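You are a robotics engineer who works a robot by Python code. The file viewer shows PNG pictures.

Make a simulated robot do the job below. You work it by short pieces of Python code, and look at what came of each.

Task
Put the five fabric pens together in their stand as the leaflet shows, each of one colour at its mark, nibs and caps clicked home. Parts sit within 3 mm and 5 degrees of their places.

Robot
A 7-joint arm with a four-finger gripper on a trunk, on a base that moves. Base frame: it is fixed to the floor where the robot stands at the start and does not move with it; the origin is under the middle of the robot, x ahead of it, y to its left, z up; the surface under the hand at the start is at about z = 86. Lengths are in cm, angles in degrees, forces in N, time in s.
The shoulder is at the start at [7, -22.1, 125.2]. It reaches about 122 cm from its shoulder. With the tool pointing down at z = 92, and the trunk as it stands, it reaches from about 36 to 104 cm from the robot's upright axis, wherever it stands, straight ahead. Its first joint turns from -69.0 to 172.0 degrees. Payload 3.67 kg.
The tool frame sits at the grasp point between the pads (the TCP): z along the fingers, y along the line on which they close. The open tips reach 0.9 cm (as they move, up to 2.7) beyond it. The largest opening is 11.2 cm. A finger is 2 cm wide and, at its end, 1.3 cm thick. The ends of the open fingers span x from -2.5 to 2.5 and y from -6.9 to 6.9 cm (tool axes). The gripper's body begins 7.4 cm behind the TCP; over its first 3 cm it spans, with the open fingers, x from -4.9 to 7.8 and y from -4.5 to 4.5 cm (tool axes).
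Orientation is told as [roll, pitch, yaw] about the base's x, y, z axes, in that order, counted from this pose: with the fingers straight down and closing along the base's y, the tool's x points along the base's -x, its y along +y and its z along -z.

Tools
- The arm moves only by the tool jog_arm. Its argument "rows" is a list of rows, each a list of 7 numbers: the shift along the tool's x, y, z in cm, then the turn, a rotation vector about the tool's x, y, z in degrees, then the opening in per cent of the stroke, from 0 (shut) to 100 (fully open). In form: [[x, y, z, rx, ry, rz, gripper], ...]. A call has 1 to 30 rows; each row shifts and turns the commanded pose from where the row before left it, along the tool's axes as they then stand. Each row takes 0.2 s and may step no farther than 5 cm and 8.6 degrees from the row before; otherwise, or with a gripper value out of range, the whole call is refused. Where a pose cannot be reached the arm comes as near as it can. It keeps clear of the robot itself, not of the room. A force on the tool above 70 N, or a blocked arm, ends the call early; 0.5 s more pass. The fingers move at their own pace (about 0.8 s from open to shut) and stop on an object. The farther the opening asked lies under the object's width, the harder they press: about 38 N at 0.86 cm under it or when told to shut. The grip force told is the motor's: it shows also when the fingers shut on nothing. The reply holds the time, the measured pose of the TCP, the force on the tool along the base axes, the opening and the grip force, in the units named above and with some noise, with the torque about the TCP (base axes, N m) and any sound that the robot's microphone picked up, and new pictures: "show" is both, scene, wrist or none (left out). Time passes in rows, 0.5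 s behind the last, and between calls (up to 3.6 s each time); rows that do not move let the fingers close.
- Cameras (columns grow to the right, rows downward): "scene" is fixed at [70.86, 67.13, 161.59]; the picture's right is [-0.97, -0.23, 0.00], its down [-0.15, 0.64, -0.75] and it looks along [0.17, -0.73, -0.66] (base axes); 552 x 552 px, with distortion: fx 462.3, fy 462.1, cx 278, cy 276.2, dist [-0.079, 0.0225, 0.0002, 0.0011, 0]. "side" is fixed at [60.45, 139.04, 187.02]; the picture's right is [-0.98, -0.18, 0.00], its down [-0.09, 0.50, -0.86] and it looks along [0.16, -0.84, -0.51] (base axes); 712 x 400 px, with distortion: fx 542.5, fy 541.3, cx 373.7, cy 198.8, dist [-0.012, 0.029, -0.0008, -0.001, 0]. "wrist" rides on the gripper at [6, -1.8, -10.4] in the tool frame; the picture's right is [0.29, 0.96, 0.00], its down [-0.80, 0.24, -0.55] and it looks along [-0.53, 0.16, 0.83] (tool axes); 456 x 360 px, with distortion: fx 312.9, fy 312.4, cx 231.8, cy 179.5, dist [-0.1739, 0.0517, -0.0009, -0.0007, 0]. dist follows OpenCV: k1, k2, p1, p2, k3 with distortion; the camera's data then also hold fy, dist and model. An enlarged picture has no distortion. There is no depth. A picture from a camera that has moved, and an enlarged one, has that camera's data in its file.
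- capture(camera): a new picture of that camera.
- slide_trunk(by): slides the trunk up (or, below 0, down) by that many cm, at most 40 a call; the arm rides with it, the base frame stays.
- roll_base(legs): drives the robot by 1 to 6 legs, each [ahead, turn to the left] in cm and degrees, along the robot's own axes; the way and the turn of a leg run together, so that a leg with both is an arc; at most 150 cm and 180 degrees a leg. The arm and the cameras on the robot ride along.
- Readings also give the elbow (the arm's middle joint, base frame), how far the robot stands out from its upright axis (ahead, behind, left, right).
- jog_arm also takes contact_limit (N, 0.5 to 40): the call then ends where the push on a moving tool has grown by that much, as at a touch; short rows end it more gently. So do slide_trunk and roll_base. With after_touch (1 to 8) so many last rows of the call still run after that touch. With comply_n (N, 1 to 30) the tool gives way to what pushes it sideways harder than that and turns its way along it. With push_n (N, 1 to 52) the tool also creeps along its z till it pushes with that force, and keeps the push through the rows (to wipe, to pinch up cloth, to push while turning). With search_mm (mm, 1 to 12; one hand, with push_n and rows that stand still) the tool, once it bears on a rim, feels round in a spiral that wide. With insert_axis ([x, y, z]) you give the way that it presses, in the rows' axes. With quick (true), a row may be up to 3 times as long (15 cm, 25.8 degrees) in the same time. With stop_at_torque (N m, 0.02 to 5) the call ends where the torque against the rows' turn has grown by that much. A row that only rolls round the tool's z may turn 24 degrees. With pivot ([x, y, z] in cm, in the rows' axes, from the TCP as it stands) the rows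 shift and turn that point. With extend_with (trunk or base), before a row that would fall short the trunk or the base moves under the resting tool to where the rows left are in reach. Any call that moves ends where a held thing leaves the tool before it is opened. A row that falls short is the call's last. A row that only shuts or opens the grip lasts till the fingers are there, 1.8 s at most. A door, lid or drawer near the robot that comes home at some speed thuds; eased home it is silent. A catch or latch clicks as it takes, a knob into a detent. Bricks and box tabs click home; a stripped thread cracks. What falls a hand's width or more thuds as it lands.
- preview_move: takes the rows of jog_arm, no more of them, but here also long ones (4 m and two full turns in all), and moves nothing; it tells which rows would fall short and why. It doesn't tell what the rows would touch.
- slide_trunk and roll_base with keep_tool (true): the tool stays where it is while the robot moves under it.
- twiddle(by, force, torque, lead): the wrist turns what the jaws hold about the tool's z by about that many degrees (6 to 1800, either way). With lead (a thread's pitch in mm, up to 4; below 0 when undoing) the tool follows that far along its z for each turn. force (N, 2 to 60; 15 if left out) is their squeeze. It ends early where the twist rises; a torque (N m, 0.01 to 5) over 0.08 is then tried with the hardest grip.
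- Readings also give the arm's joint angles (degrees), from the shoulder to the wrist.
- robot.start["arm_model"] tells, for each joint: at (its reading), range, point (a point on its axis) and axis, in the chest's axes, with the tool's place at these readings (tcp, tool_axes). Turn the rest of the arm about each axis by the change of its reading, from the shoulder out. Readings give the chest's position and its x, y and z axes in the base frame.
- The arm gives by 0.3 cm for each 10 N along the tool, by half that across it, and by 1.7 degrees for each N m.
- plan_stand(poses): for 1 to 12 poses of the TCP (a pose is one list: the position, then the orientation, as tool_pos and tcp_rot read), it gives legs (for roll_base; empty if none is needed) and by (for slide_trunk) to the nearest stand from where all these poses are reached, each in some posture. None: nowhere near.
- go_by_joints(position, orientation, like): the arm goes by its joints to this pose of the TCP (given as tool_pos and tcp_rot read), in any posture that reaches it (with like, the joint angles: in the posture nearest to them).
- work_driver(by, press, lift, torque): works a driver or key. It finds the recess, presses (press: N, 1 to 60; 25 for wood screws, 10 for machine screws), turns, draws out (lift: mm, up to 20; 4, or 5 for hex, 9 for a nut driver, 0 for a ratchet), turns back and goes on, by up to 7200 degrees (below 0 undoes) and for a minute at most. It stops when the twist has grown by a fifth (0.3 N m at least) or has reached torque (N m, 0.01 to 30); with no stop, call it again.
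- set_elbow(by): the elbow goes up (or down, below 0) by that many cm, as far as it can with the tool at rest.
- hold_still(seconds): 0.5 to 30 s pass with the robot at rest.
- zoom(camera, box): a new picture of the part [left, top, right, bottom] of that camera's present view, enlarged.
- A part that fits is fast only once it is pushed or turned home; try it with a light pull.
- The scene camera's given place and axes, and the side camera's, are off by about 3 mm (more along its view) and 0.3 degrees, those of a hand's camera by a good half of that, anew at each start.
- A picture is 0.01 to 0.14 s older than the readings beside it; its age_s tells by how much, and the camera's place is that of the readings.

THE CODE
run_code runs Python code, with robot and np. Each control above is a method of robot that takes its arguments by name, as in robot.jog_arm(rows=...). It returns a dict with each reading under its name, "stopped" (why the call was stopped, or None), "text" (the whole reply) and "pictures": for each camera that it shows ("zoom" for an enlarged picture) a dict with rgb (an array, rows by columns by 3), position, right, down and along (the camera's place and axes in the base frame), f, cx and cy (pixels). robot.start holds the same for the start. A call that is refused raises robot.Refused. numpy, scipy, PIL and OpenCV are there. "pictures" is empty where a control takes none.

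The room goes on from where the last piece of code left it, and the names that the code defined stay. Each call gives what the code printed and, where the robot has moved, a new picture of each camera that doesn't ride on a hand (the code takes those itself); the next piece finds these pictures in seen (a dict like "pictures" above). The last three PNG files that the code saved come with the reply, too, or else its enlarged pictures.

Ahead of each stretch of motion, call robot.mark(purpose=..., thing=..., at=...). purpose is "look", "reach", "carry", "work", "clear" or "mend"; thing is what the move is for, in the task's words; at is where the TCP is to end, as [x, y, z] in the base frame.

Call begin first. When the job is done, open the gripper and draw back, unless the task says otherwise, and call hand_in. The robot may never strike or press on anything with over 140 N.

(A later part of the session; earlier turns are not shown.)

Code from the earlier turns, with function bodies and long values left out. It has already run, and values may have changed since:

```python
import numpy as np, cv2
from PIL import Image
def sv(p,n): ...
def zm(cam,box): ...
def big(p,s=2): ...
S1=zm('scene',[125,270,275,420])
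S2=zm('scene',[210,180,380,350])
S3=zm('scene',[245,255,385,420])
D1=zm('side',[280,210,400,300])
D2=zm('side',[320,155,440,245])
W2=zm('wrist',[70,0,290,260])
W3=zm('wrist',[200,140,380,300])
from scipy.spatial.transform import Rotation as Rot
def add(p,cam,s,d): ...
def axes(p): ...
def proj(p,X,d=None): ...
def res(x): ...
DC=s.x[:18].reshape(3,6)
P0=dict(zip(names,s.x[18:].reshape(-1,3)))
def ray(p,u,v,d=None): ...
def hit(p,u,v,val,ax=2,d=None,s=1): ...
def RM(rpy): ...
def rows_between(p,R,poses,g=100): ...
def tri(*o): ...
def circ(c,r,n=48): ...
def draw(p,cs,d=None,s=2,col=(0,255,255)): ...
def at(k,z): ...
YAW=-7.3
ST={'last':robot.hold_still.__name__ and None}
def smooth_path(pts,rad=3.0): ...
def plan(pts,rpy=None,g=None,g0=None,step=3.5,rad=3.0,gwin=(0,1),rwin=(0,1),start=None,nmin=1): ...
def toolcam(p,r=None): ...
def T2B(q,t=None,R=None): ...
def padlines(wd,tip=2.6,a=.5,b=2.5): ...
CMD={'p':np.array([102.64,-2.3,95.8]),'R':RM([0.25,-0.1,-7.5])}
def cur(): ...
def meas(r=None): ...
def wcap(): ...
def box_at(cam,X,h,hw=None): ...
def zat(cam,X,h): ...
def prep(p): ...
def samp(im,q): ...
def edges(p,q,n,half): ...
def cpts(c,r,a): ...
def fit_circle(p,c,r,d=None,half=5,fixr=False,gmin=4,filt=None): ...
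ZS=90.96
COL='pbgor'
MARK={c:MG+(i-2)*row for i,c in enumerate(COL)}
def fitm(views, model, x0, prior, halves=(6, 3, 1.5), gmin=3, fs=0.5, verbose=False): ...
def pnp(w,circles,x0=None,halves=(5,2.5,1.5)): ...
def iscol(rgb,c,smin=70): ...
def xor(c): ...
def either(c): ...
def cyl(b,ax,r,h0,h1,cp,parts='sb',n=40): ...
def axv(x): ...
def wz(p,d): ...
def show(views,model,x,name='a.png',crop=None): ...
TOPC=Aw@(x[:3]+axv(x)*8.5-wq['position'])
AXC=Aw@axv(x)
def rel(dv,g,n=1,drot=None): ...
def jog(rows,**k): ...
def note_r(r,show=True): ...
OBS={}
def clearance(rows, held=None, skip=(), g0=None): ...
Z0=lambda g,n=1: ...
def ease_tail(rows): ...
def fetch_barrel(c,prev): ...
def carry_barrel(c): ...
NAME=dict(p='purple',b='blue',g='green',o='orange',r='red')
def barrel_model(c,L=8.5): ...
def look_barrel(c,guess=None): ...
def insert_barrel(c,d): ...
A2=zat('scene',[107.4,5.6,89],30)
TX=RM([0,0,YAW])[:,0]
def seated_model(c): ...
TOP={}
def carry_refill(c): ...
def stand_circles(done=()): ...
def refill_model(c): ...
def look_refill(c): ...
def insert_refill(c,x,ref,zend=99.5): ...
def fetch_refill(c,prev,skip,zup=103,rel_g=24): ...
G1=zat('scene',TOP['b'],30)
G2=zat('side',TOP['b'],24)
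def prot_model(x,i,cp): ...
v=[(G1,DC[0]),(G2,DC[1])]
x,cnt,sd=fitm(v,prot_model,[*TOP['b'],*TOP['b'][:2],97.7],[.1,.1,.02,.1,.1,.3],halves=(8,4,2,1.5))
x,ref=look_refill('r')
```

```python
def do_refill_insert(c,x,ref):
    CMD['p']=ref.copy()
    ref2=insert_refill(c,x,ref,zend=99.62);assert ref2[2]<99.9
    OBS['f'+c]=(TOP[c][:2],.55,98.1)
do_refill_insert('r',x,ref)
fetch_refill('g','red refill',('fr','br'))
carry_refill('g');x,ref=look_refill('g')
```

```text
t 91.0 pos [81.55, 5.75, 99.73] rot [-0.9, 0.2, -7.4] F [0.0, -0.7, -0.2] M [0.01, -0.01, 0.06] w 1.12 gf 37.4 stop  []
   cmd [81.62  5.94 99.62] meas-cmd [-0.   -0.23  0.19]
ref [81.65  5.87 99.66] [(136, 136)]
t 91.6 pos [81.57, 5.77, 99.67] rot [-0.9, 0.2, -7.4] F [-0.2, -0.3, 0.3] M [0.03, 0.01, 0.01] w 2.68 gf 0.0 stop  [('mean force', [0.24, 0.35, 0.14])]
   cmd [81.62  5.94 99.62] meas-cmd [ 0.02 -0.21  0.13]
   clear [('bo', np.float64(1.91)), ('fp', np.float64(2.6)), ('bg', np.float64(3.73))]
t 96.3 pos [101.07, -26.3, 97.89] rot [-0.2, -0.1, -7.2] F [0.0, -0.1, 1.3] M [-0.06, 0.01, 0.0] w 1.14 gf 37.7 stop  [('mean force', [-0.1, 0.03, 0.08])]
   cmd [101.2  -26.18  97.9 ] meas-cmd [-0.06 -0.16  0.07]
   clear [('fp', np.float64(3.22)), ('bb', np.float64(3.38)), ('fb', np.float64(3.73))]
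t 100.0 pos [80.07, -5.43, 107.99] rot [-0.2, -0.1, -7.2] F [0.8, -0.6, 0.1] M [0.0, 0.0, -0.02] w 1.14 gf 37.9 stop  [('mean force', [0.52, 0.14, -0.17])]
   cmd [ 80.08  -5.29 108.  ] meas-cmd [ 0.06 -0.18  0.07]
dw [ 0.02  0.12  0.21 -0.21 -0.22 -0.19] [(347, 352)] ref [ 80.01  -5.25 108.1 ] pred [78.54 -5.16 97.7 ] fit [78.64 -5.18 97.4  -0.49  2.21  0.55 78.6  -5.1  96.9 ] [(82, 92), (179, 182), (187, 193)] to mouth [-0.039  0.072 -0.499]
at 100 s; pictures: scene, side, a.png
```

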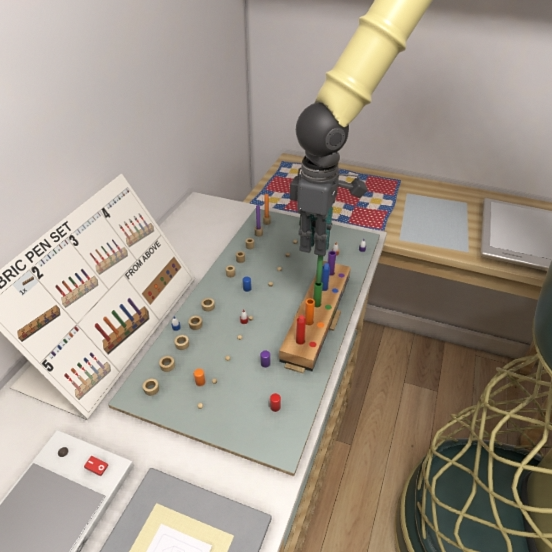

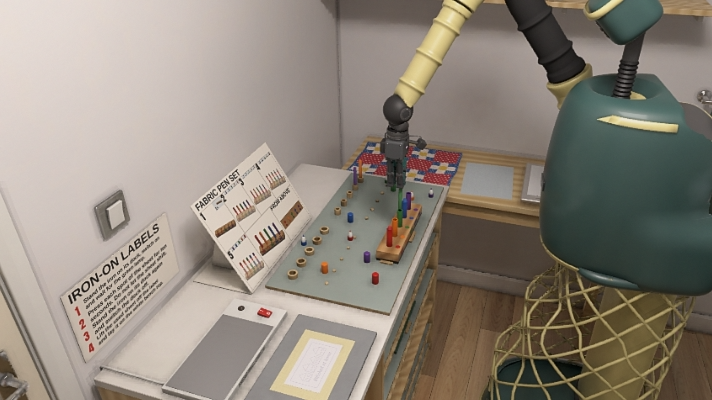

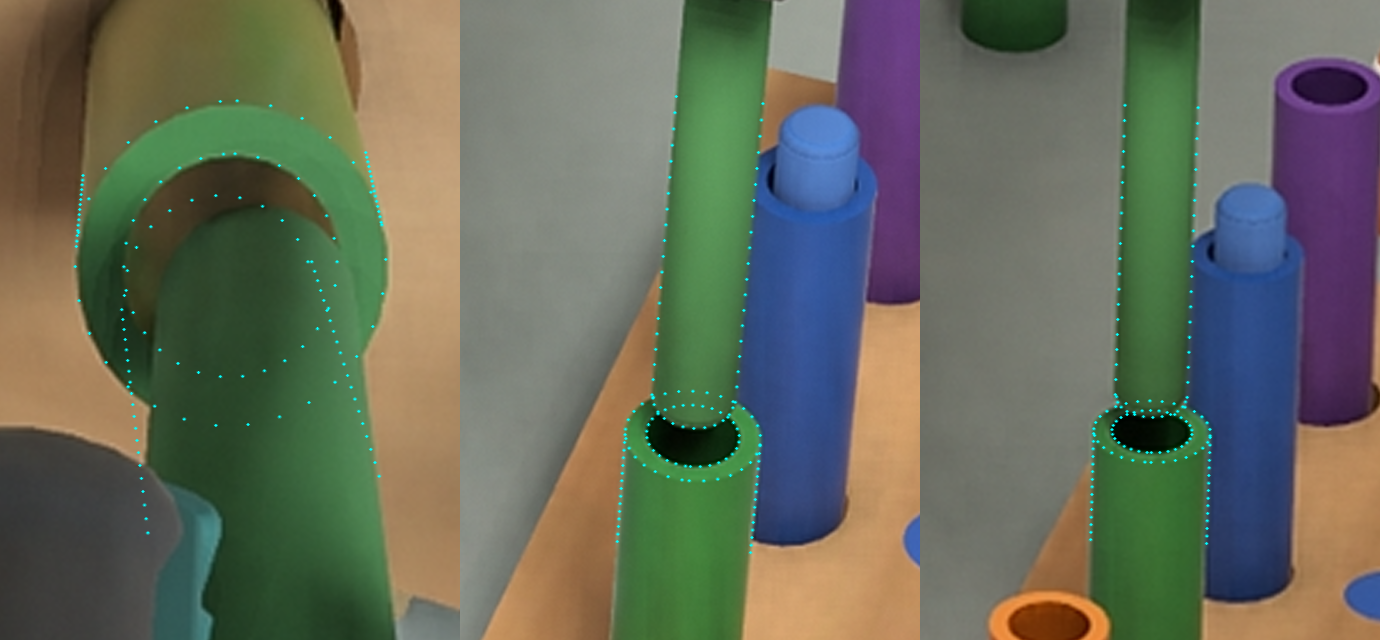

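```python
def look_refill(c):
    w=wcap();dw,cn=pnp(w,stand_circles());wq=wz(w,dw)
    ref=wq['position']+axes(wq).T@TOPC;ax=axes(wq).T@AXC;b=ref+1.5*TX-10.45*ax
    WZ=zm('wrist',[195,25,290,125]);G1=zat('scene',b+[0,0,1.5],40);G2=zat('side',b+[0,0,1.5],30)
    views=[(WZ,dw),(G1,DC[0]),(G2,DC[1])];best=None
    for dy in (-.24,-.12,0,.12,.24):
        x,cnt,sd=fitm(views,refill_model(c),[b[0],b[1]+dy,b[2],0,-np.degrees(dy/8.5),.548,*TOP[c]],[.2,.2,.2,1,.6,.005,.06,.06,.02],halves=(6,3,1.5))
        sc_=sum(a for a,_ in cnt)
        if best is None or sc_>best[0]: best=(sc_,x,cnt)
    _,x,cnt=best
    print('dw',dw.round(2),cn,'ref',ref.round(2),'pred',b.round(2),'fit',x.round(2),cnt,'to mouth',(x[6:9]-x[:3]).round(3))
    show(views,refill_model(c),x);return x,ref
x,ref=look_refill('g')
```

```text
dw [ 0.02  0.13  0.21 -0.22 -0.23 -0.2 ] [(350, 354)] ref [ 80.01  -5.25 108.1 ] pred [78.53 -5.16 97.65] fit [78.61 -4.96 97.56 -0.13 -0.93  0.55 78.6  -5.1  96.91] [(149, 158), (189, 191), (188, 192)] to mouth [-0.011 -0.138 -0.654]
at 100 s; pictures: a.png
```

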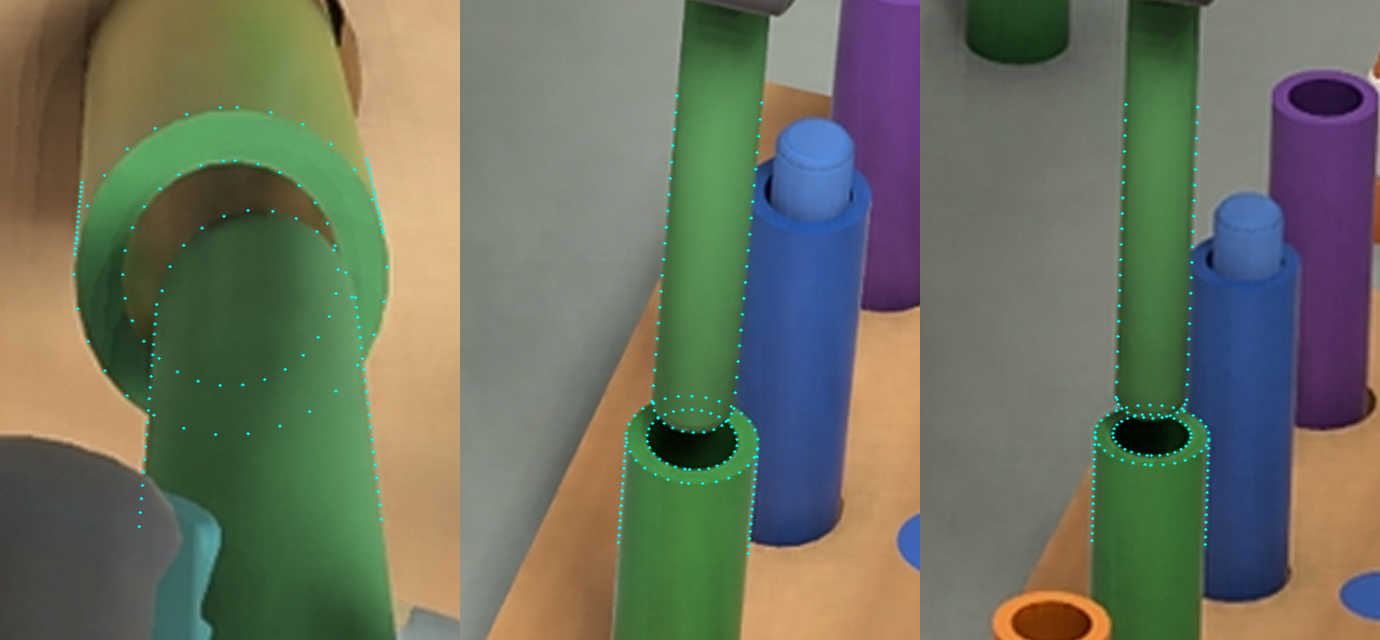

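```python
do_refill_insert('g',x,ref)
P0['fp']=P0['fp']+[0,.08,0];P0['fo']=P0['fo']+[0,.08,0]
fetch_refill('p','green refill',('fg','bg'))
carry_refill('p');x,ref=look_refill('p')
```

```text
t 104.5 pos [80.07, -5.29, 99.53] rot [-1.2, 0.1, -7.2] F [0.3, -0.2, -0.6] M [-0.01, 0.02, -0.02] w 1.14 gf 37.8 stop  []
   cmd [80.02 -5.21 99.62] meas-cmd [ 0.12 -0.12 -0.01]
ref [80.05 -5.34 99.64] [(276, 281)]
t 105.0 pos [80.09, -5.32, 99.5] rot [-1.2, 0.1, -7.2] F [-0.3, 0.1, -0.7] M [-0.02, -0.02, -0.03] w 2.68 gf 0.0 stop  [('mean force', [0.08, -0.46, 0.05])]
   cmd [80.02 -5.21 99.62] meas-cmd [ 0.14 -0.15 -0.04]
   clear [('fb', np.float64(1.75)), ('bb', np.float64(1.9)), ('bo', np.float64(1.91))]
t 109.4 pos [100.33, -32.19, 97.88] rot [0.0, 0.2, -7.5] F [-0.3, -0.4, 0.6] M [0.0, 0.0, 0.01] w 1.11 gf 37.9 stop  [('mean force', [-0.07, -0.06, 0.27])]
   cmd [100.43 -32.06  97.9 ] meas-cmd [-0.03 -0.17  0.06]
   clear [('fo', np.float64(3.22)), ('Hfg', np.float64(3.82)), ('bb', np.float64(4.1))]
t 112.9 pos [78.63, -16.55, 107.91] rot [0.0, 0.2, -7.5] F [-0.8, -0.3, -0.4] M [0.01, -0.01, 0.0] w 1.11 gf 37.7 stop  [('mean force', [-0.4, -0.05, 0.07])]
   cmd [ 78.75 -16.38 108.  ] meas-cmd [-0.05 -0.21 -0.01]
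dw [-0.09  0.14  0.27 -0.35 -0.23 -0.15] [(337, 338)] ref [ 78.7  -16.51 108.22] pred [ 77.2  -16.41  97.77] fit [ 77.3  -16.16  97.54  -0.43  -1.2    0.56  77.26 -16.18  96.87] [(119, 128), (178, 181), (187, 189)] to mouth [-0.047 -0.026 -0.668]
at 113 s; pictures: scene, side, a.png
```

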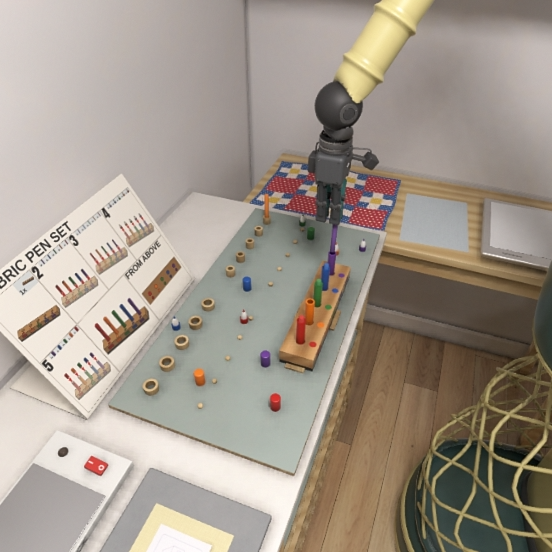

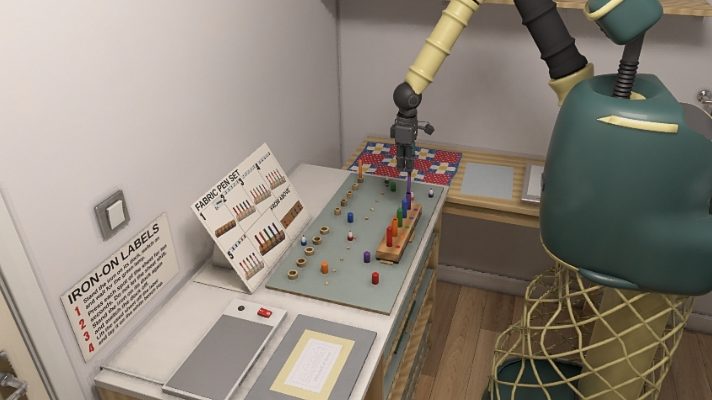

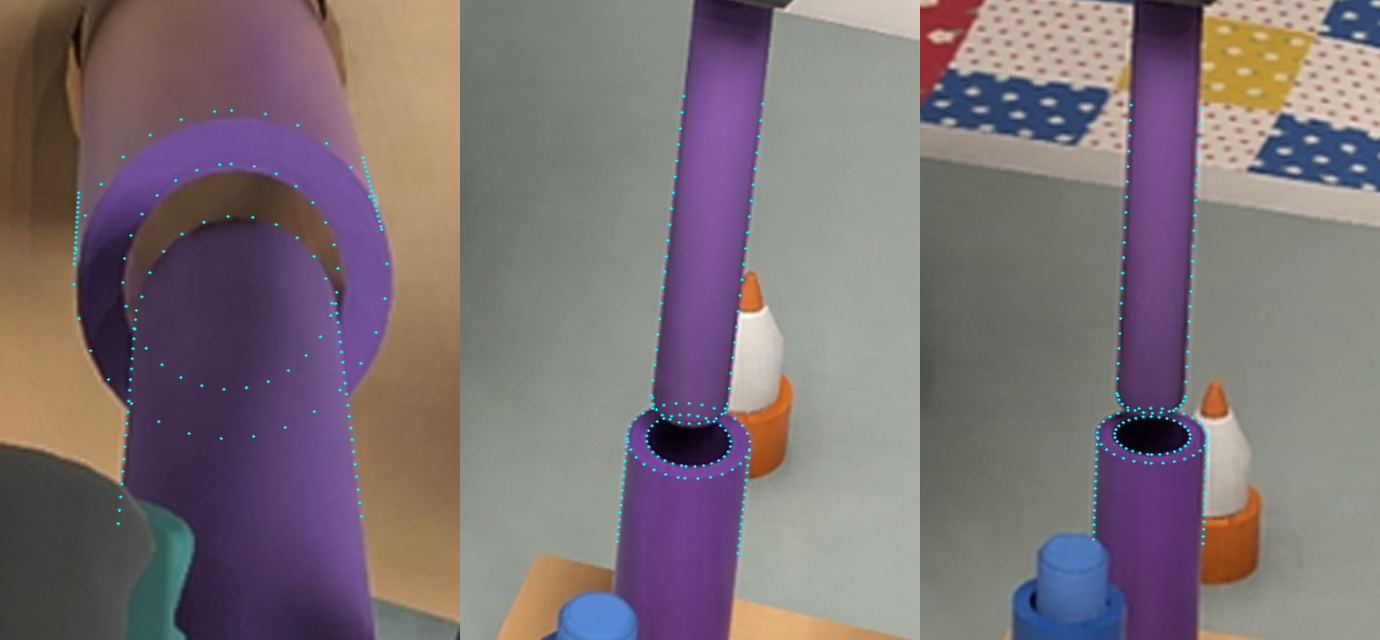

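```python
w=wcap();dw,cn=pnp(w,stand_circles())
for c,C,rr in (('b',MARK['b'],.742),('g',MARK['g'],.742),('p',MARK['p'],.742)):
    Z=zat('wrist',C,30);a=fit_circle(w,C,rr,dw);b=fit_circle(Z,C,rr,dw,half=8)
    if a and b: print(c,(proj(w,a[0],dw)-proj(w,b[0],dw)).round(2),a[2],b[2])
do_refill_insert('p',x,ref)
P0['fo']=P0['fo']+[0,.05,0]
fetch_refill('o','purple refill',('fp','bp'))
carry_refill('o');x,ref=look_refill('o')
```

```text
b [-0.38 -0.41] 70 63
g [-0.36 -0.46] 68 65
p [-0.32 -0.34] 68 63
t 117.4 pos [78.65, -16.36, 99.49] rot [-1.1, 0.3, -7.4] F [-1.1, -0.4, -0.6] M [0.01, -0.02, -0.02] w 1.11 gf 37.7 stop  []
   cmd [ 78.73 -16.31  99.62] meas-cmd [-0.01 -0.09 -0.05]
ref [ 78.8  -16.41  99.61] [(188, 189)]
t 118.1 pos [78.88, -16.39, 99.38] rot [-1.0, 0.4, -7.4] F [-0.4, 0.3, 0.2] M [0.0, 0.0, -0.01] w 2.68 gf 0.0 stop  [('mean force', [0.0, -0.07, 0.07])]
   cmd [ 78.73 -16.31  99.62] meas-cmd [ 0.22 -0.12 -0.16]
   clear [('bb', np.float64(1.84)), ('fb', np.float64(2.2)), ('Hfp', np.float64(5.85))]
t 122.1 pos [99.61, -38.17, 97.65] rot [0.0, 0.2, -7.3] F [-0.1, 0.9, 0.1] M [-0.05, 0.0, -0.01] w 1.09 gf 37.6 stop  [('mean force', [0.15, -0.03, 0.09])]
   cmd [ 99.66 -37.97  97.9 ] meas-cmd [ 0.02 -0.24 -0.17]
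   clear [('bg', np.float64(2.38)), ('fg', np.float64(2.76)), ('Hfp', np.float64(3.44))]
t 126.7 pos [80.86, 0.31, 107.79] rot [0.0, 0.2, -7.3] F [0.3, 0.6, 0.3] M [-0.02, 0.01, 0.03] w 1.09 gf 37.4 stop  [('mean force', [0.0, -0.2, -0.14])]
   cmd [ 80.81   0.35 108.  ] meas-cmd [ 0.12 -0.08 -0.13]
dw [ 0.01  0.15  0.03 -0.04 -0.14 -0.16] [(249, 251)] ref [ 80.82   0.4  107.77] pred [79.31  0.53 97.32] fit [79.3   0.59 97.55 -0.03 -0.15  0.55 79.33  0.57 96.89] [(145, 155), (174, 175), (164, 168)] to mouth [ 0.035 -0.022 -0.658]
at 127 s; pictures: scene, side, a.png
```

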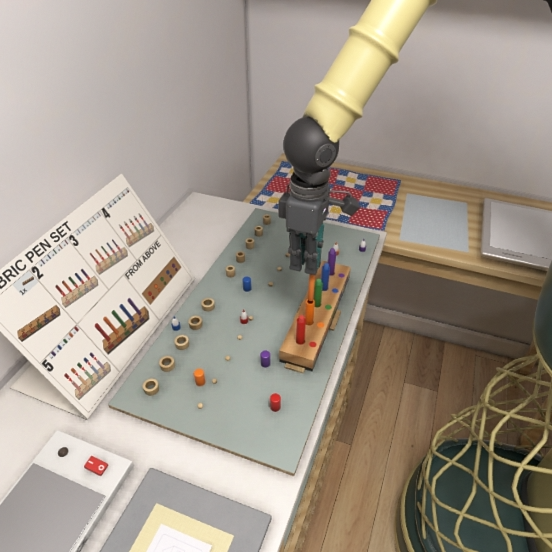

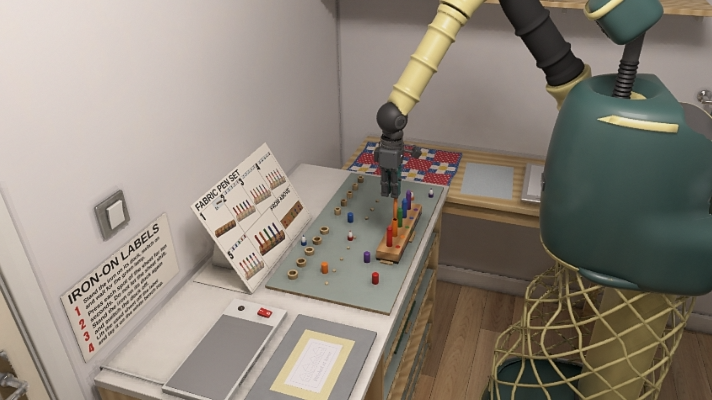

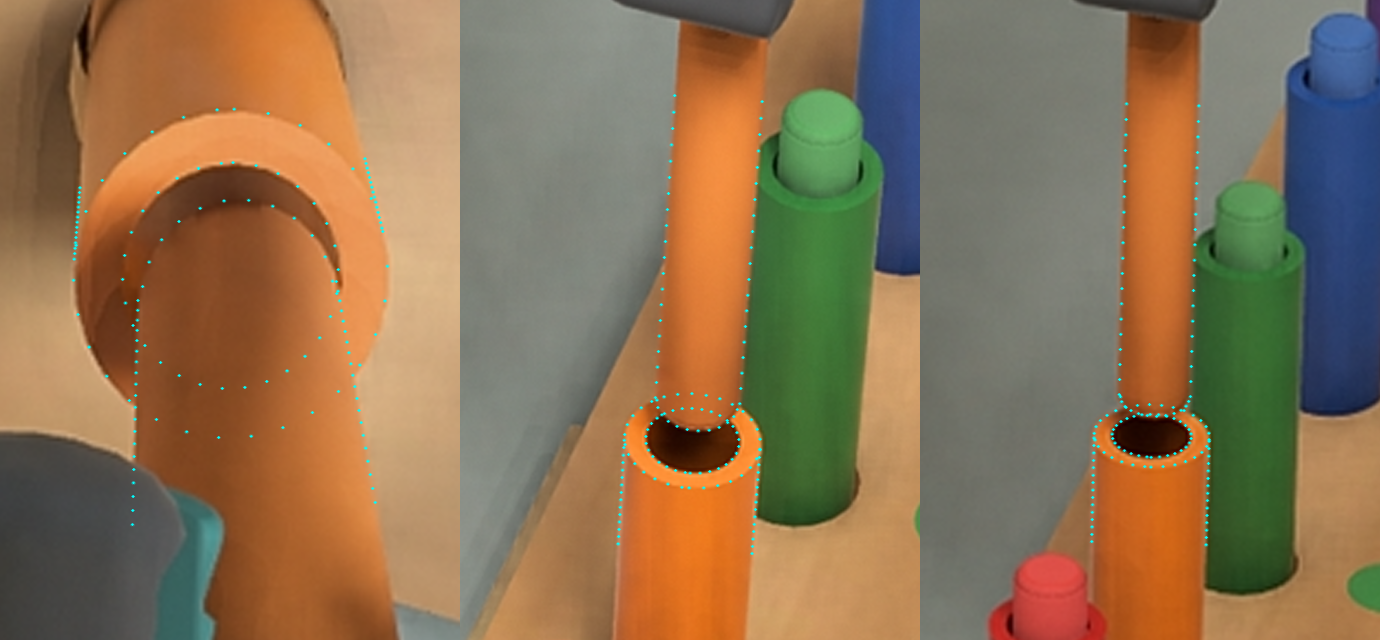

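```python
def wcap():
    w=robot.capture(camera='wrist')['pictures']['wrist'];w['cx']-=.37;w['cy']-=.39;return w
do_refill_insert('o',x,ref)
ZM=87.35;UP=np.array([0,0,1.])
def nib_model(x,i,cp):
    b=np.array([x[0],x[1],ZM])
    return [(q,None) for q in cyl(b,UP,x[2],0,x[3],cp,'sbt',24)+cyl(b,UP,x[4],x[3],x[3]+.9,cp,'sb',20)]
def cap_model(x,i,cp):
    b=np.array([x[0],x[1],ZM])
    return [(q,None) for q in cyl(b,UP,x[2],0,x[3]-.1,cp,'sb',24)+cyl(b,UP,x[2]-.04,0,x[3],cp,'k',24)]
OLD=[(S1,0),(S2,0),(S3,0),(D1,1),(D2,1),(A2,0),(W2,2),(W3,2)]
def inview(p,X,d,m=25):
    u,v=proj(p,X,d);H,W=p['rgb'].shape[:2];return m<u<W-m and m<v<H-m
NIB={};CAP={}
for c in COL:
    X=np.array([*P0['n'+c][:2],88.5]);v=[(p,DC[j]) for p,j in OLD if inview(p,X,DC[j],15) and not(c=='b' and p is not A2)]
    if c=='b': v.append((zat('side',X,24),DC[1]))
    x,cnt,sd=fitm(v,nib_model,[*X[:2],.895,1.3,.68],[.3,.3,.02,.1,.03],halves=(5,3,1.5));NIB[c]=x[:2];print('nib',c,x.round(2),(x[:2]-X[:2]).round(2),cnt)
    if c=='b': show(v,nib_model,x,'a.png')
    X=np.array([*P0['c'+c][:2],88.8]);v=[(p,DC[j]) for p,j in OLD if inview(p,X,DC[j],15)]
    x,cnt,sd=fitm(v,cap_model,[*X[:2],.96,3.0],[.3,.3,.02,.1],halves=(5,3,1.5));CAP[c]=x[:2];print('cap',c,x.round(2),(x[:2]-X[:2]).round(2),cnt)
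print('stand corners',[hit(S3,u,v,ZS,d=DC[0],s=2).round(2) for u,v in[(313,634),(541,698),(786,78),(602,37)]])
print('leaflet foot',[hit(A2,u,v,z,d=DC[0],s=2).round(2) for u,v in[(0,885),(683,3)] for z in (86.5,87.0)])
Image.fromarray(big(zat('scene',cur()[0]+[0,0,7],70))).save('b.png');Image.fromarray(big(zat('side',cur()[0]+[0,0,7],50))).save('c.png')
```

```text
t 131.2 pos [80.94, 0.23, 99.49] rot [0.0, 0.2, -7.3] F [-0.8, -0.2, -0.4] M [-0.02, 0.01, 0.0] w 1.09 gf 38.0 stop  []
   cmd [80.86  0.37 99.62] meas-cmd [ 0.15 -0.18 -0.05]
ref [80.93  0.33 99.55] [(170, 176)]
nib p [ 70.84 -31.71   0.88   1.25   0.65] [ 0.02 -0.11] [(133, 135), (130, 131), (138, 140)]
cap p [86.19 10.49  0.96  3.04] [ 0.01 -0.01] [(67, 71), (78, 78), (86, 86), (33, 35)]
nib b [107.38   5.63   0.89   1.33   0.66] [-0.    0.07] [(96, 99), (84, 91)]
cap b [ 95.91 -10.11   0.96   3.06] [ 0.03 -0.02] [(79, 79), (87, 87), (84, 84), (87, 87), (78, 78), (71, 79), (76, 80)]
nib g [ 88.27 -39.36   0.88   1.24   0.63] [ 0.08 -0.4 ] [(127, 128), (121, 124), (25, 43)]
cap g [ 84.94 -33.66   0.96   3.06] [-0.01 -0.03] [(80, 80), (90, 90), (68, 68)]
nib o [ 77.52 -28.44   0.89   1.26   0.64] [ 0.03 -0.02] [(112, 113), (111, 116), (104, 105)]
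cap o [97.35 17.81  0.96  3.03] [0.01 0.05] [(77, 77), (83, 83), (8, 8)]
nib r [93.66  0.19  0.88  1.24  0.65] [ 0.02 -0.  ] [(131, 132), (129, 132), (129, 130), (119, 121), (129, 132), (113, 117), (100, 105)]
cap r [81.91 19.88  0.96  3.04] [0.01 0.01] [(78, 79), (80, 80)]
stand corners [array([83.58,  9.44, 90.96]), array([76.6 , 10.24, 90.96]), array([ 72.85, -19.59,  90.96]), array([ 79.67, -20.38,  90.96])]
leaflet foot [array([112.41,   9.69,  86.5 ]), array([112.13,  10.07,  87.  ]), array([110.34,  -6.44,  86.5 ]), array([110.08,  -5.95,  87.  ])]
at 131 s; pictures: scene, side, a.png, b.png, c.png
```

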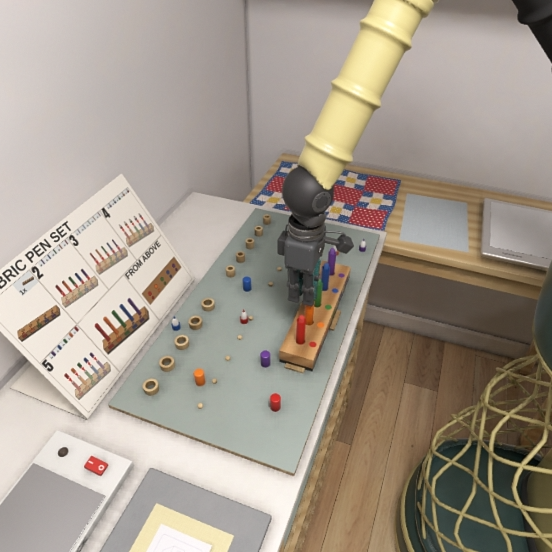

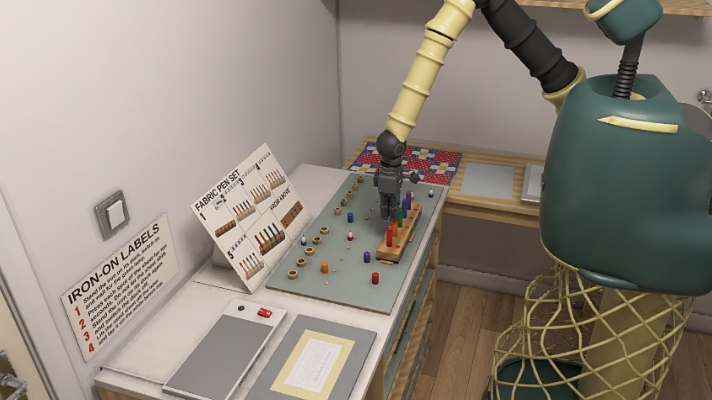

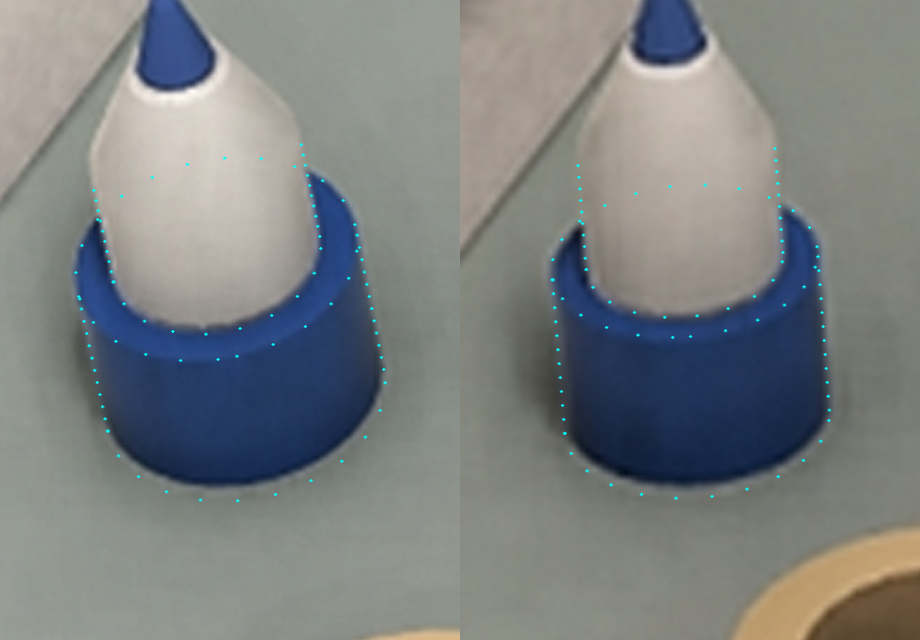

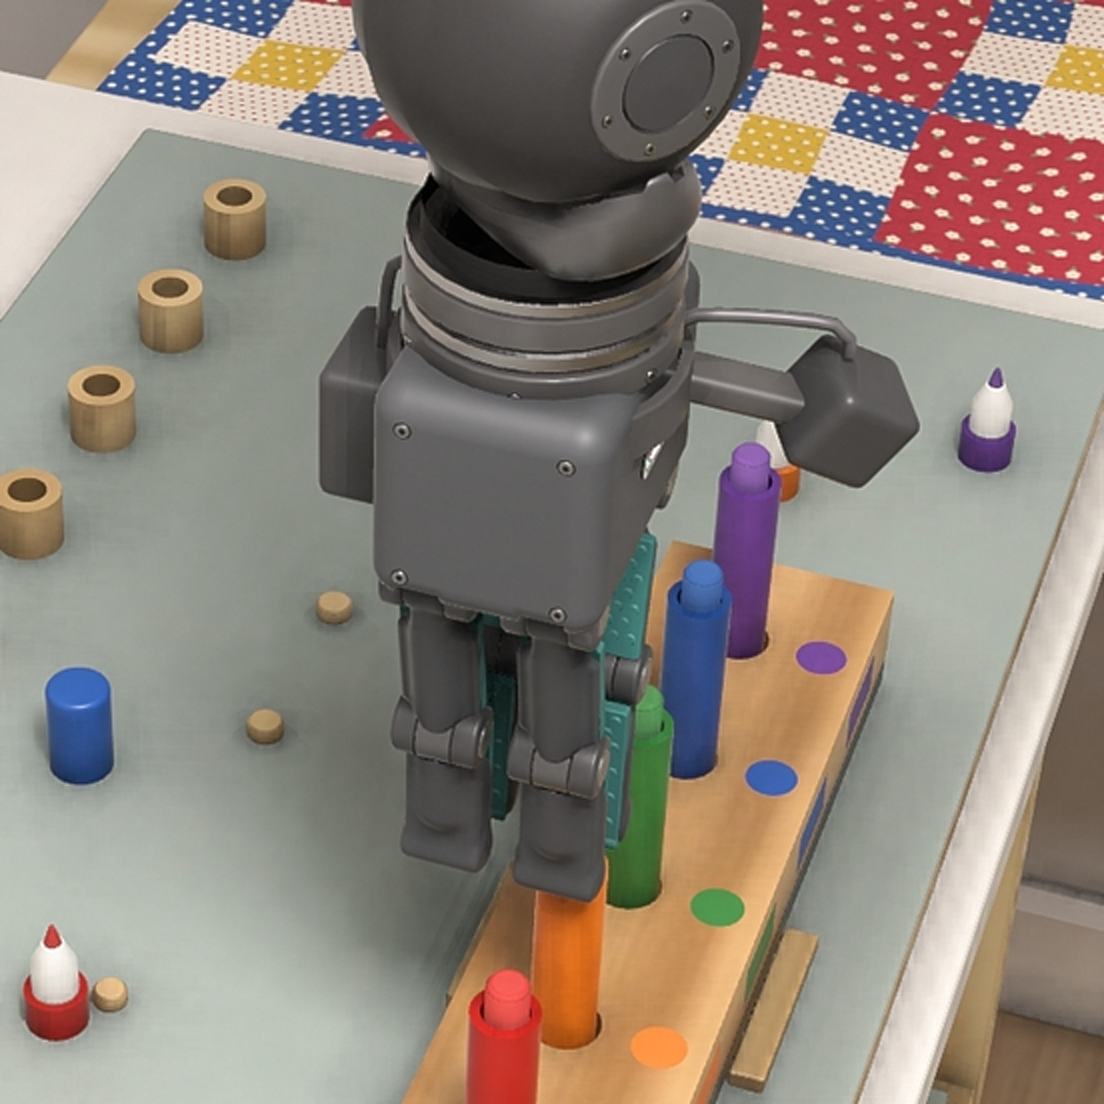

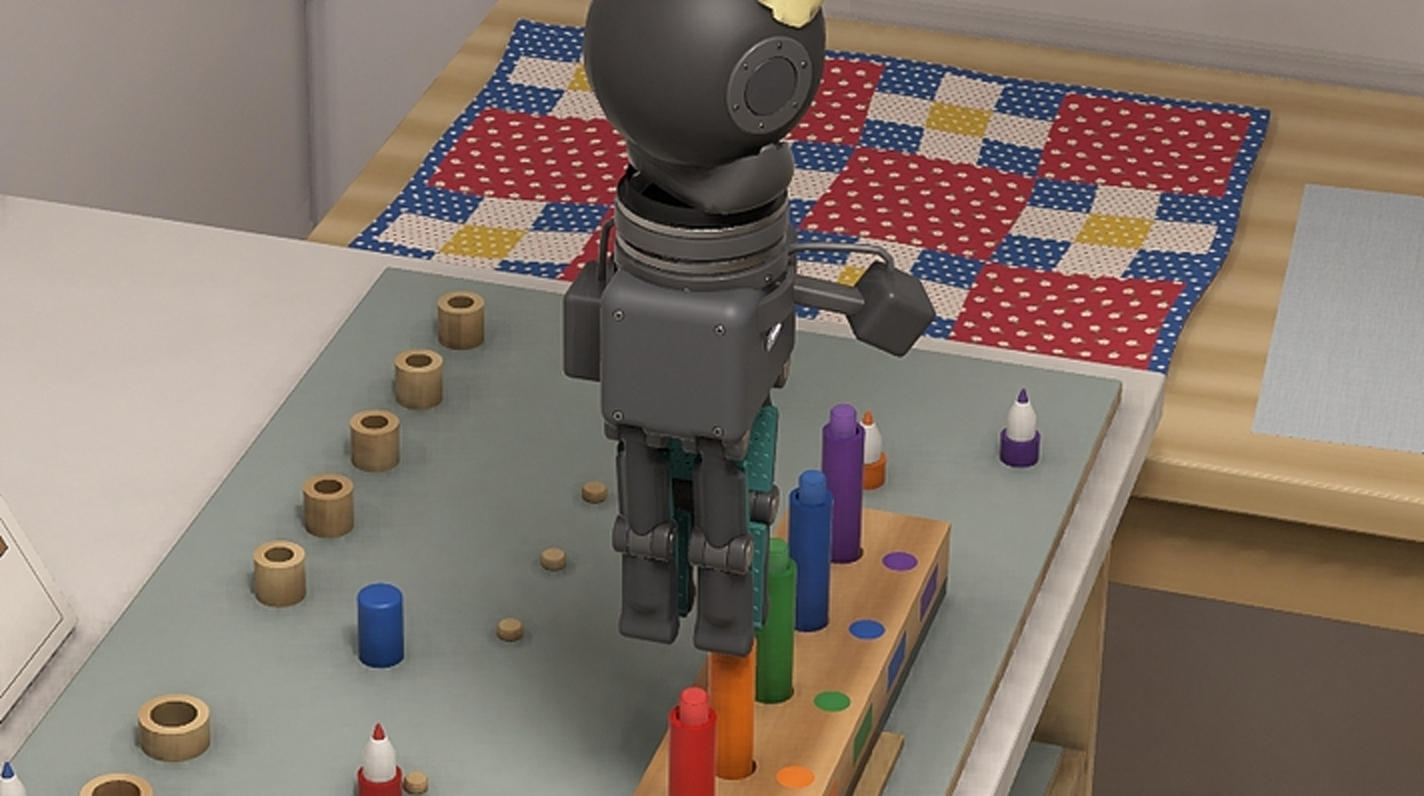

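```python
NIB['b']=np.array([107.38,5.55])
for c in COL:
    OBS['n'+c]=(NIB[c],.9,91.05);OBS['c'+c]=(CAP[c],.97,90.42);OBS['Hf'+c]=(P0['f'+c][:2],1.1,89.35)
SC=np.array([[83.58,9.44],[76.6,10.24],[72.85,-19.59],[79.67,-20.38]])
EXT=[]
for a,b in zip(SC,np.roll(SC,-1,0)):
    for t in np.linspace(0,1,int(np.linalg.norm(b-a)/.5)): EXT.append((*(a+(b-a)*t),90.97))
for y in np.arange(-10,30,1.):
    for z in np.arange(87,112,1.): EXT.append((111.5+(y-5.6)*.13+(z-87)*.6,y,z))
EXT=np.array(EXT)
def clearance(rows,held=None,skip=(),g0=None,top=4):
    p,R=cur();out={};g=ST['g'] if g0 is None else g0
    ks=[k for k in OBS if k not in skip];C=np.array([[*OBS[k][0],OBS[k][2]] for k in ks]);rr=np.array([OBS[k][1] for k in ks])
    C=np.vstack([C,EXT]);rr=np.r_[rr,np.zeros(len(EXT))];best=np.full(len(C),99.)
    for q in rows:
        for f in (.25,.5,.75,1):
            t=p+R@np.array(q[:3])*f;Rr=R@Rot.from_rotvec(np.array(q[3:6])*f,degrees=True).as_matrix()
            l=np.c_[C[:,:2]-t[:2],0*rr]@Rr
            def bx(x0,x1,y0,y1,zb,ab=False):
                lx,ly=(np.abs(l[:,0]),np.abs(l[:,1])) if ab else (l[:,0],l[:,1])
                return np.maximum(np.hypot(np.maximum(np.maximum(x0-lx,lx-x1),0),np.maximum(np.maximum(y0-ly,ly-y1),0))-rr,zb-C[:,2])
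            for gg in (q[6],g):
                h=max(.112*gg,1.38)/2
                for dd in (bx(.5,2.5,h,h+1.3,t[2]-2.7,True),bx(.4,2.6,h,h+2.0,t[2]+1.5,True),bx(0,2.6,0,max(h+2,3.6),t[2]+4.0,True),bx(0,3.2,0,4.6,t[2]+6.5,True),bx(-4.9,0,-3,3,t[2]+9),bx(3,9,-4,.5,t[2]+9)): best=np.minimum(best,dd)
            if held: best=np.minimum(best,np.maximum(np.hypot(l[:,0]-held[0],l[:,1])-rr-held[1],t[2]-held[2]-C[:,2]))
        p=p+R@np.array(q[:3]);R=R@Rot.from_rotvec(q[3:6],degrees=True).as_matrix();g=q[6]
    out=dict(zip(ks,best));e=best[len(ks):];out['stand']=e[EXT[:,0]<100].min();out['leaflet']=e[EXT[:,0]>100].min()
    o=sorted(out.items(),key=lambda a:a[1])[:top];print('   clear',[(k,round(float(v),2)) for k,v in o]);return o[0][1]
def best_yaw(X,z,g,skip,yaws):
    sv_=dict(CMD);o=[]
    import io,contextlib
    for y in yaws:
        CMD['p']=np.array([X[0],X[1],z]);CMD['R']=RM([0,0,y])
        with contextlib.redirect_stdout(io.StringIO()): o.append((y,round(float(clearance(Z0(0),skip=skip,g0=g)),2)))
    CMD.update(sv_);return o
for c in COL: print('nib',c,best_yaw(NIB[c],90.2,21,('n'+c,),[-7.3,0,5,10,15,20,25,30,35,40,45]))
NY=dict(r=39.5,b=25,g=10,o=YAW,p=YAW)
def to_nib(c,prev,skip,rel_g=24,zup=103.5):
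    B=NIB[c];p,_=cur()
    robot.mark(purpose='clear',thing=prev,at=[float(p[0]),float(p[1]),zup])
    jog(Z0(rel_g))
    robot.mark(purpose='reach',thing=NAME[c]+' nib',at=[float(B[0]),float(B[1]),90.2])
    rows=ease_tail(plan([[p[0],p[1],zup],[B[0],B[1],zup-1],[B[0],B[1],94.6]],rpy=[0,0,NY[c]],g=34,g0=rel_g,rad=[2.0,4.0],rwin=(.12,.85),gwin=(.25,.7)))+Z0(34,2)
    assert clearance(rows,skip=skip)>0.4
    o=robot.preview_move(rows=rows)['text'];assert 'every row' in o,o
    r=jog(rows);assert not r['stopped']
CMD['p']=np.array([80.93,0.32,99.57]);CMD['R']=RM([0,0.18,-7.33])
to_nib('r','orange refill',('fo','bo'))
w=wcap();Image.fromarray(big(w,3)).save('a.png')
```

```text
nib p [(-7.3, 2.82), (0, 3.18), (5, 3.44), (10, 3.65), (15, 3.8), (20, 3.89), (25, 3.94), (30, 3.92), (35, 3.85), (40, 3.72), (45, 3.53)]
nib b [(-7.3, -0.39), (0, -0.14), (5, 0.0), (10, 0.11), (15, 0.19), (20, 0.27), (25, 0.39), (30, 0.27), (35, 0.19), (40, 0.11), (45, -0.0)]
nib g [(-7.3, -0.22), (0, -0.13), (5, -0.02), (10, 0.14), (15, -0.04), (20, -0.14), (25, -0.19), (30, -0.27), (35, -0.3), (40, -0.3), (45, -0.3)]
nib o [(-7.3, 2.82), (0, 3.18), (5, 3.44), (10, 3.65), (15, 3.78), (20, 3.78), (25, 3.78), (30, 3.82), (35, 3.84), (40, 3.72), (45, 3.53)]
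nib r [(-7.3, -0.3), (0, -0.3), (5, -0.3), (10, -0.3), (15, -0.3), (20, -0.3), (25, -0.21), (30, -0.07), (35, 0.07), (40, 0.16), (45, 0.02)]
t 131.8 pos [80.87, 0.27, 99.61] rot [0.0, 0.2, -7.3] F [-0.1, 0.4, 0.5] M [-0.02, -0.01, 0.01] w 2.69 gf 0.1 stop  [('mean force', [0.03, -0.14, -0.02])]
   cmd [80.93  0.32 99.57] meas-cmd [ 0.01 -0.09  0.12]
   clear [('nr', 1.07), ('br', 2.02), ('bg', 2.13), ('fr', 2.41)]
t 135.0 pos [93.64, 0.17, 94.59] rot [0.2, -0.1, 39.4] F [0.1, 0.6, 0.3] M [0.0, 0.0, -0.02] w 3.76 gf 0.1 stop  [('mean force', [-0.01, 0.36, 0.11])]
   cmd [93.66  0.19 94.6 ] meas-cmd [ 0.05 -0.06  0.07]
at 135 s; pictures: scene, side, a.png
```

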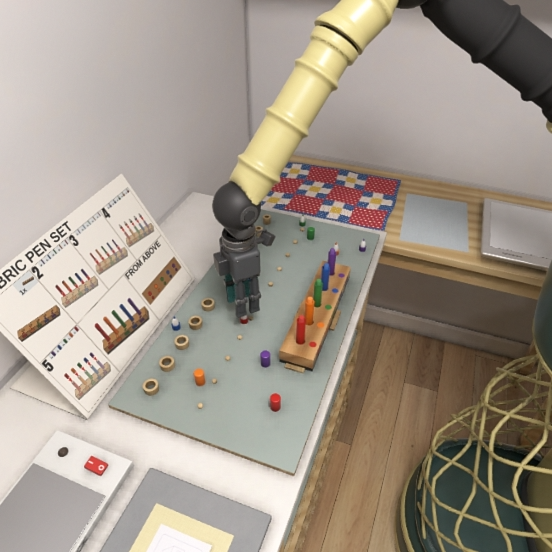

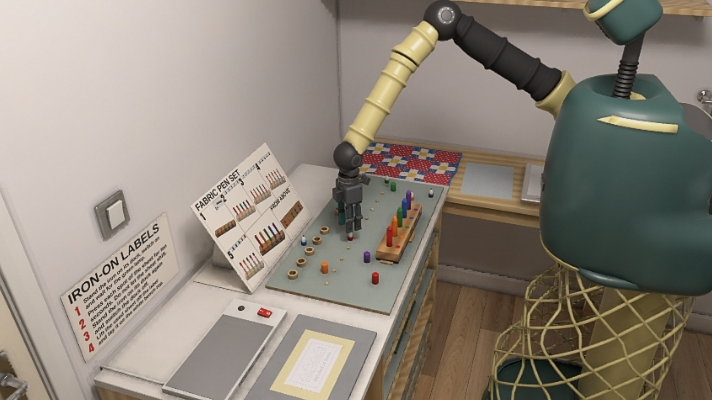

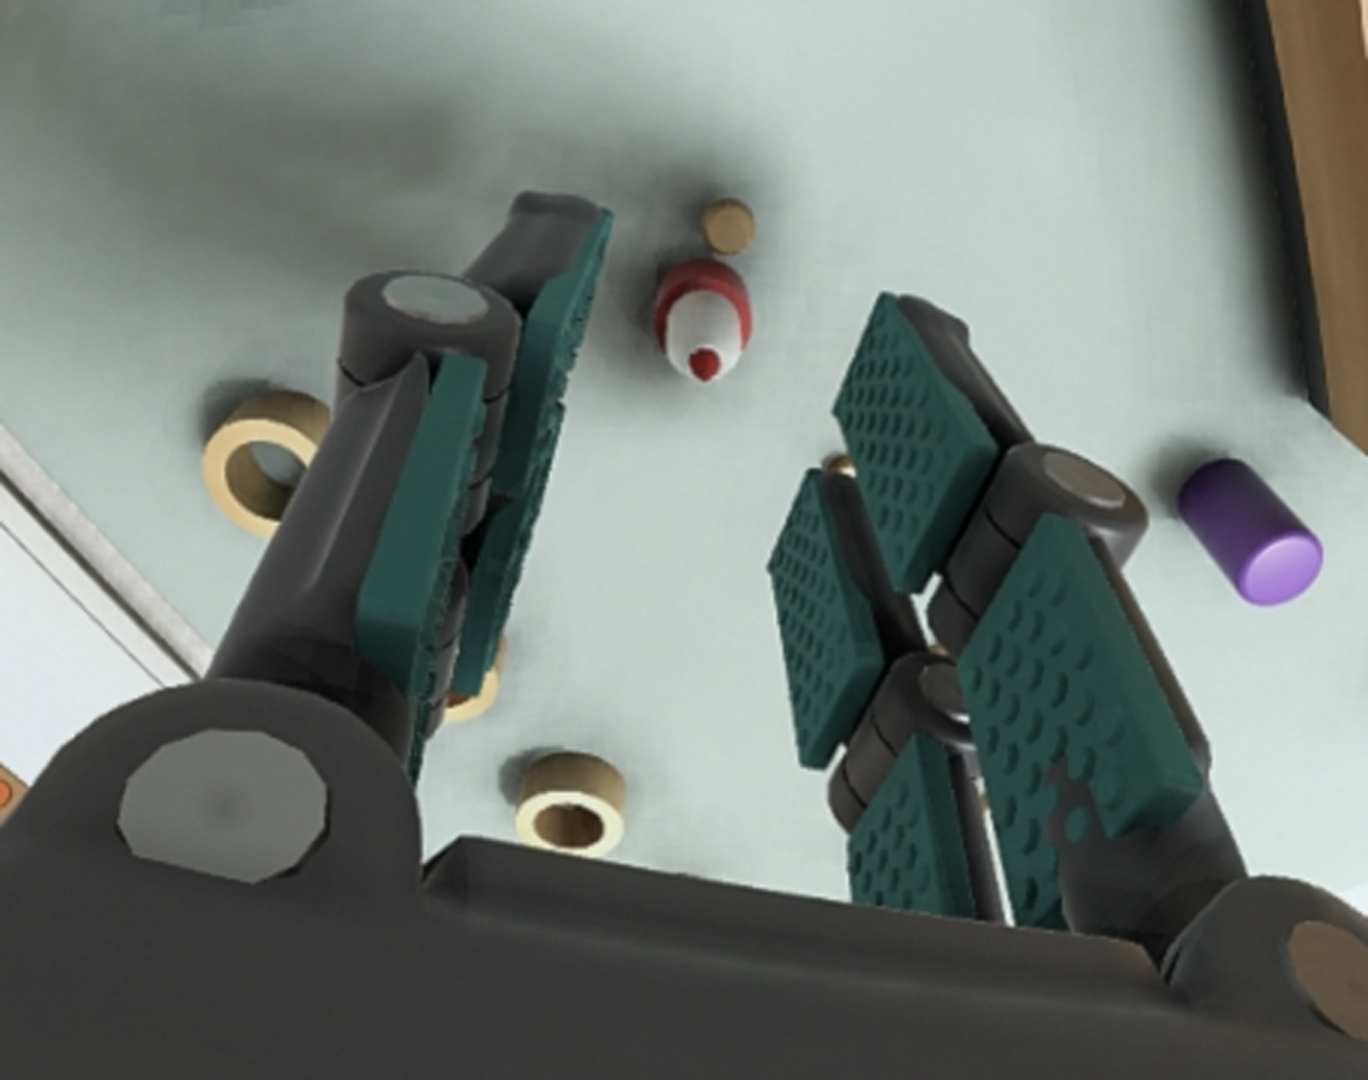

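```python
GONE=set()
def mat_curves(cp,near,maxd=22):
    o=[]
    def ok(X): return np.linalg.norm(np.array(X[:2])-near[:2])<maxd
    for c in COL:
        X=P0['b'+c] if c!='r' else P0['b'+c]+[.08,0,0]
        if ok(X): o+=[circ([X[0],X[1],88.85],1.45,50)]
        if 'c'+c not in GONE and ok(CAP[c]): b=np.array([*CAP[c],ZM]);o+=cyl(b,UP,.96,0,2.95,cp,'sbk',16)
    for i in range(1,11):
        X=P0['p%d'%i]
        if ok(X): o+=cyl(np.array([X[0],X[1],ZM]),UP,.49,0,.38,cp,'bk',14)
    return o
def part_curves(k,cp):
    if k[0]=='n':
        b=np.array([*NIB[k[1]],ZM]);return cyl(b,UP,.89,0,1.25,cp,'sbt',24)+cyl(b,UP,.65,1.25,2.15,cp,'sb',20)
    b=np.array([*CAP[k[1]],ZM]);return cyl(b,UP,.96,0,2.93,cp,'sbk',36)
def look_part(k):
    X=np.array([*(NIB if k[0]=='n' else CAP)[k[1]],88.8])
    w=wcap();WZ=zat('wrist',X,38)
    cp=np.array(w['position']);base=[(q,None) for q in mat_curves(cp,X) if (((q-cp)@w['along'])>3).all()];pc=[(q,None) for q in part_curves(k,cp)]
    d0=np.array([.06,-.05,.1,.1,-.17,-.1])
    x,cnt,sd=fitm([(w,lambda x:x)],lambda x,i,cp:base+pc,d0,[.1]*3+[.12]*3,halves=(4,2,1.5))
    x,cnt,sd=fitm([(w,lambda x:x),(WZ,lambda x:x)],lambda x,i,cp:pc if i else base,x,[.08]*3+[.1]*3,halves=(4,2,1.5))
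    wq=wz(w,x);ref=wq['position']+axes(wq).T@TOPC;ax=axes(wq).T@AXC
    print('dw',x.round(2),cnt,sd.round(2),'ref',ref.round(2),'tilt',np.degrees(ax[:2]).round(2),'off',(X-ref)[:2].round(2))
    im=draw(WZ,[q for q,_ in pc],x,s=1);im2=draw(w,[q for q,_ in base+pc],x,s=1)
    Image.fromarray(np.hstack([im,im2])).save('b.png');return ref
ref=look_part('nr')
```

```text
dw [ 0.11  0.01  0.02  0.32 -0.29 -0.05] [(168, 178), (92, 98)] [0.01 0.01 0.02 0.05 0.04 0.02] ref [93.69  0.08 94.61] tilt [-0.32 -0.17] off [-0.03  0.1 ]
at 135 s; pictures: b.png
```

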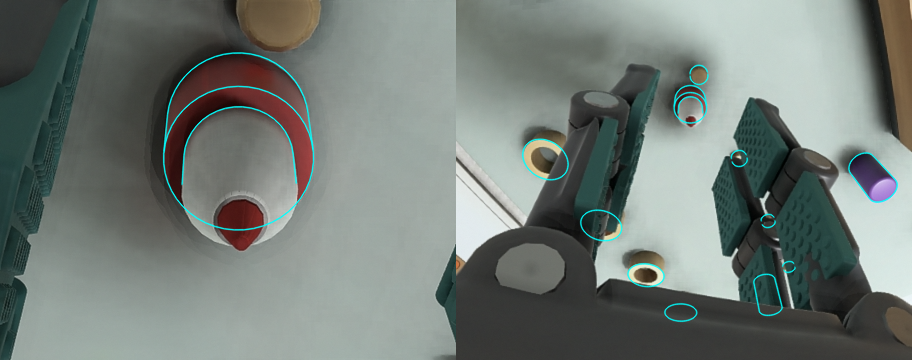

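```python
def grip_part(k,ref,z,g=24,lim=5):
    X=np.array([*(NIB if k[0]=='n' else CAP)[k[1]],z]);CMD['p']=ref.copy();d=X-ref
    rows=rel([d[0],d[1],-0.8],(34+g)/2,1)+rel([0,0,d[2]+.8+.5],g,3)+rel([0,0,-.5],g,2)
    clearance(rows,skip=(k,))
    r=jog(rows,contact_limit=lim) if lim else jog(rows)
    assert not r['stopped']
    r=jog(Z0(0));assert not r['stopped'];GONE.add(k);return r
r=grip_part('nr',ref,90.2)
w=wcap();WZ=zm('wrist',[190,70,310,190]);Image.fromarray(big(WZ,2)).save('a.png')
Image.fromarray(big(zat('scene',[93.66,.19,89.5],26))).save('b.png')
```

```text
clear [('p6', 0.83), ('p7', 1.0), ('Hbg', 3.76), ('cb', 4.94)]
t 137.5 pos [93.71, 0.18, 90.24] rot [-0.2, 0.2, 39.3] F [0.2, -0.6, -0.3] M [0.0, 0.0, 0.02] w 2.68 gf 0.0 stop  []
   cmd [93.66  0.19 90.2 ] meas-cmd [ 0.12 -0.05  0.12]
t 138.0 pos [93.73, 0.16, 90.21] rot [-0.2, 0.2, 39.3] F [-0.1, 0.5, 0.9] M [-0.02, -0.02, 0.0] w 1.28 gf 38.1 stop  [('mean force', [0.12, -0.22, 0.03])]
   cmd [93.66  0.19 90.2 ] meas-cmd [ 0.14 -0.07  0.09]
at 138 s; pictures: scene, side, a.png, b.png
```

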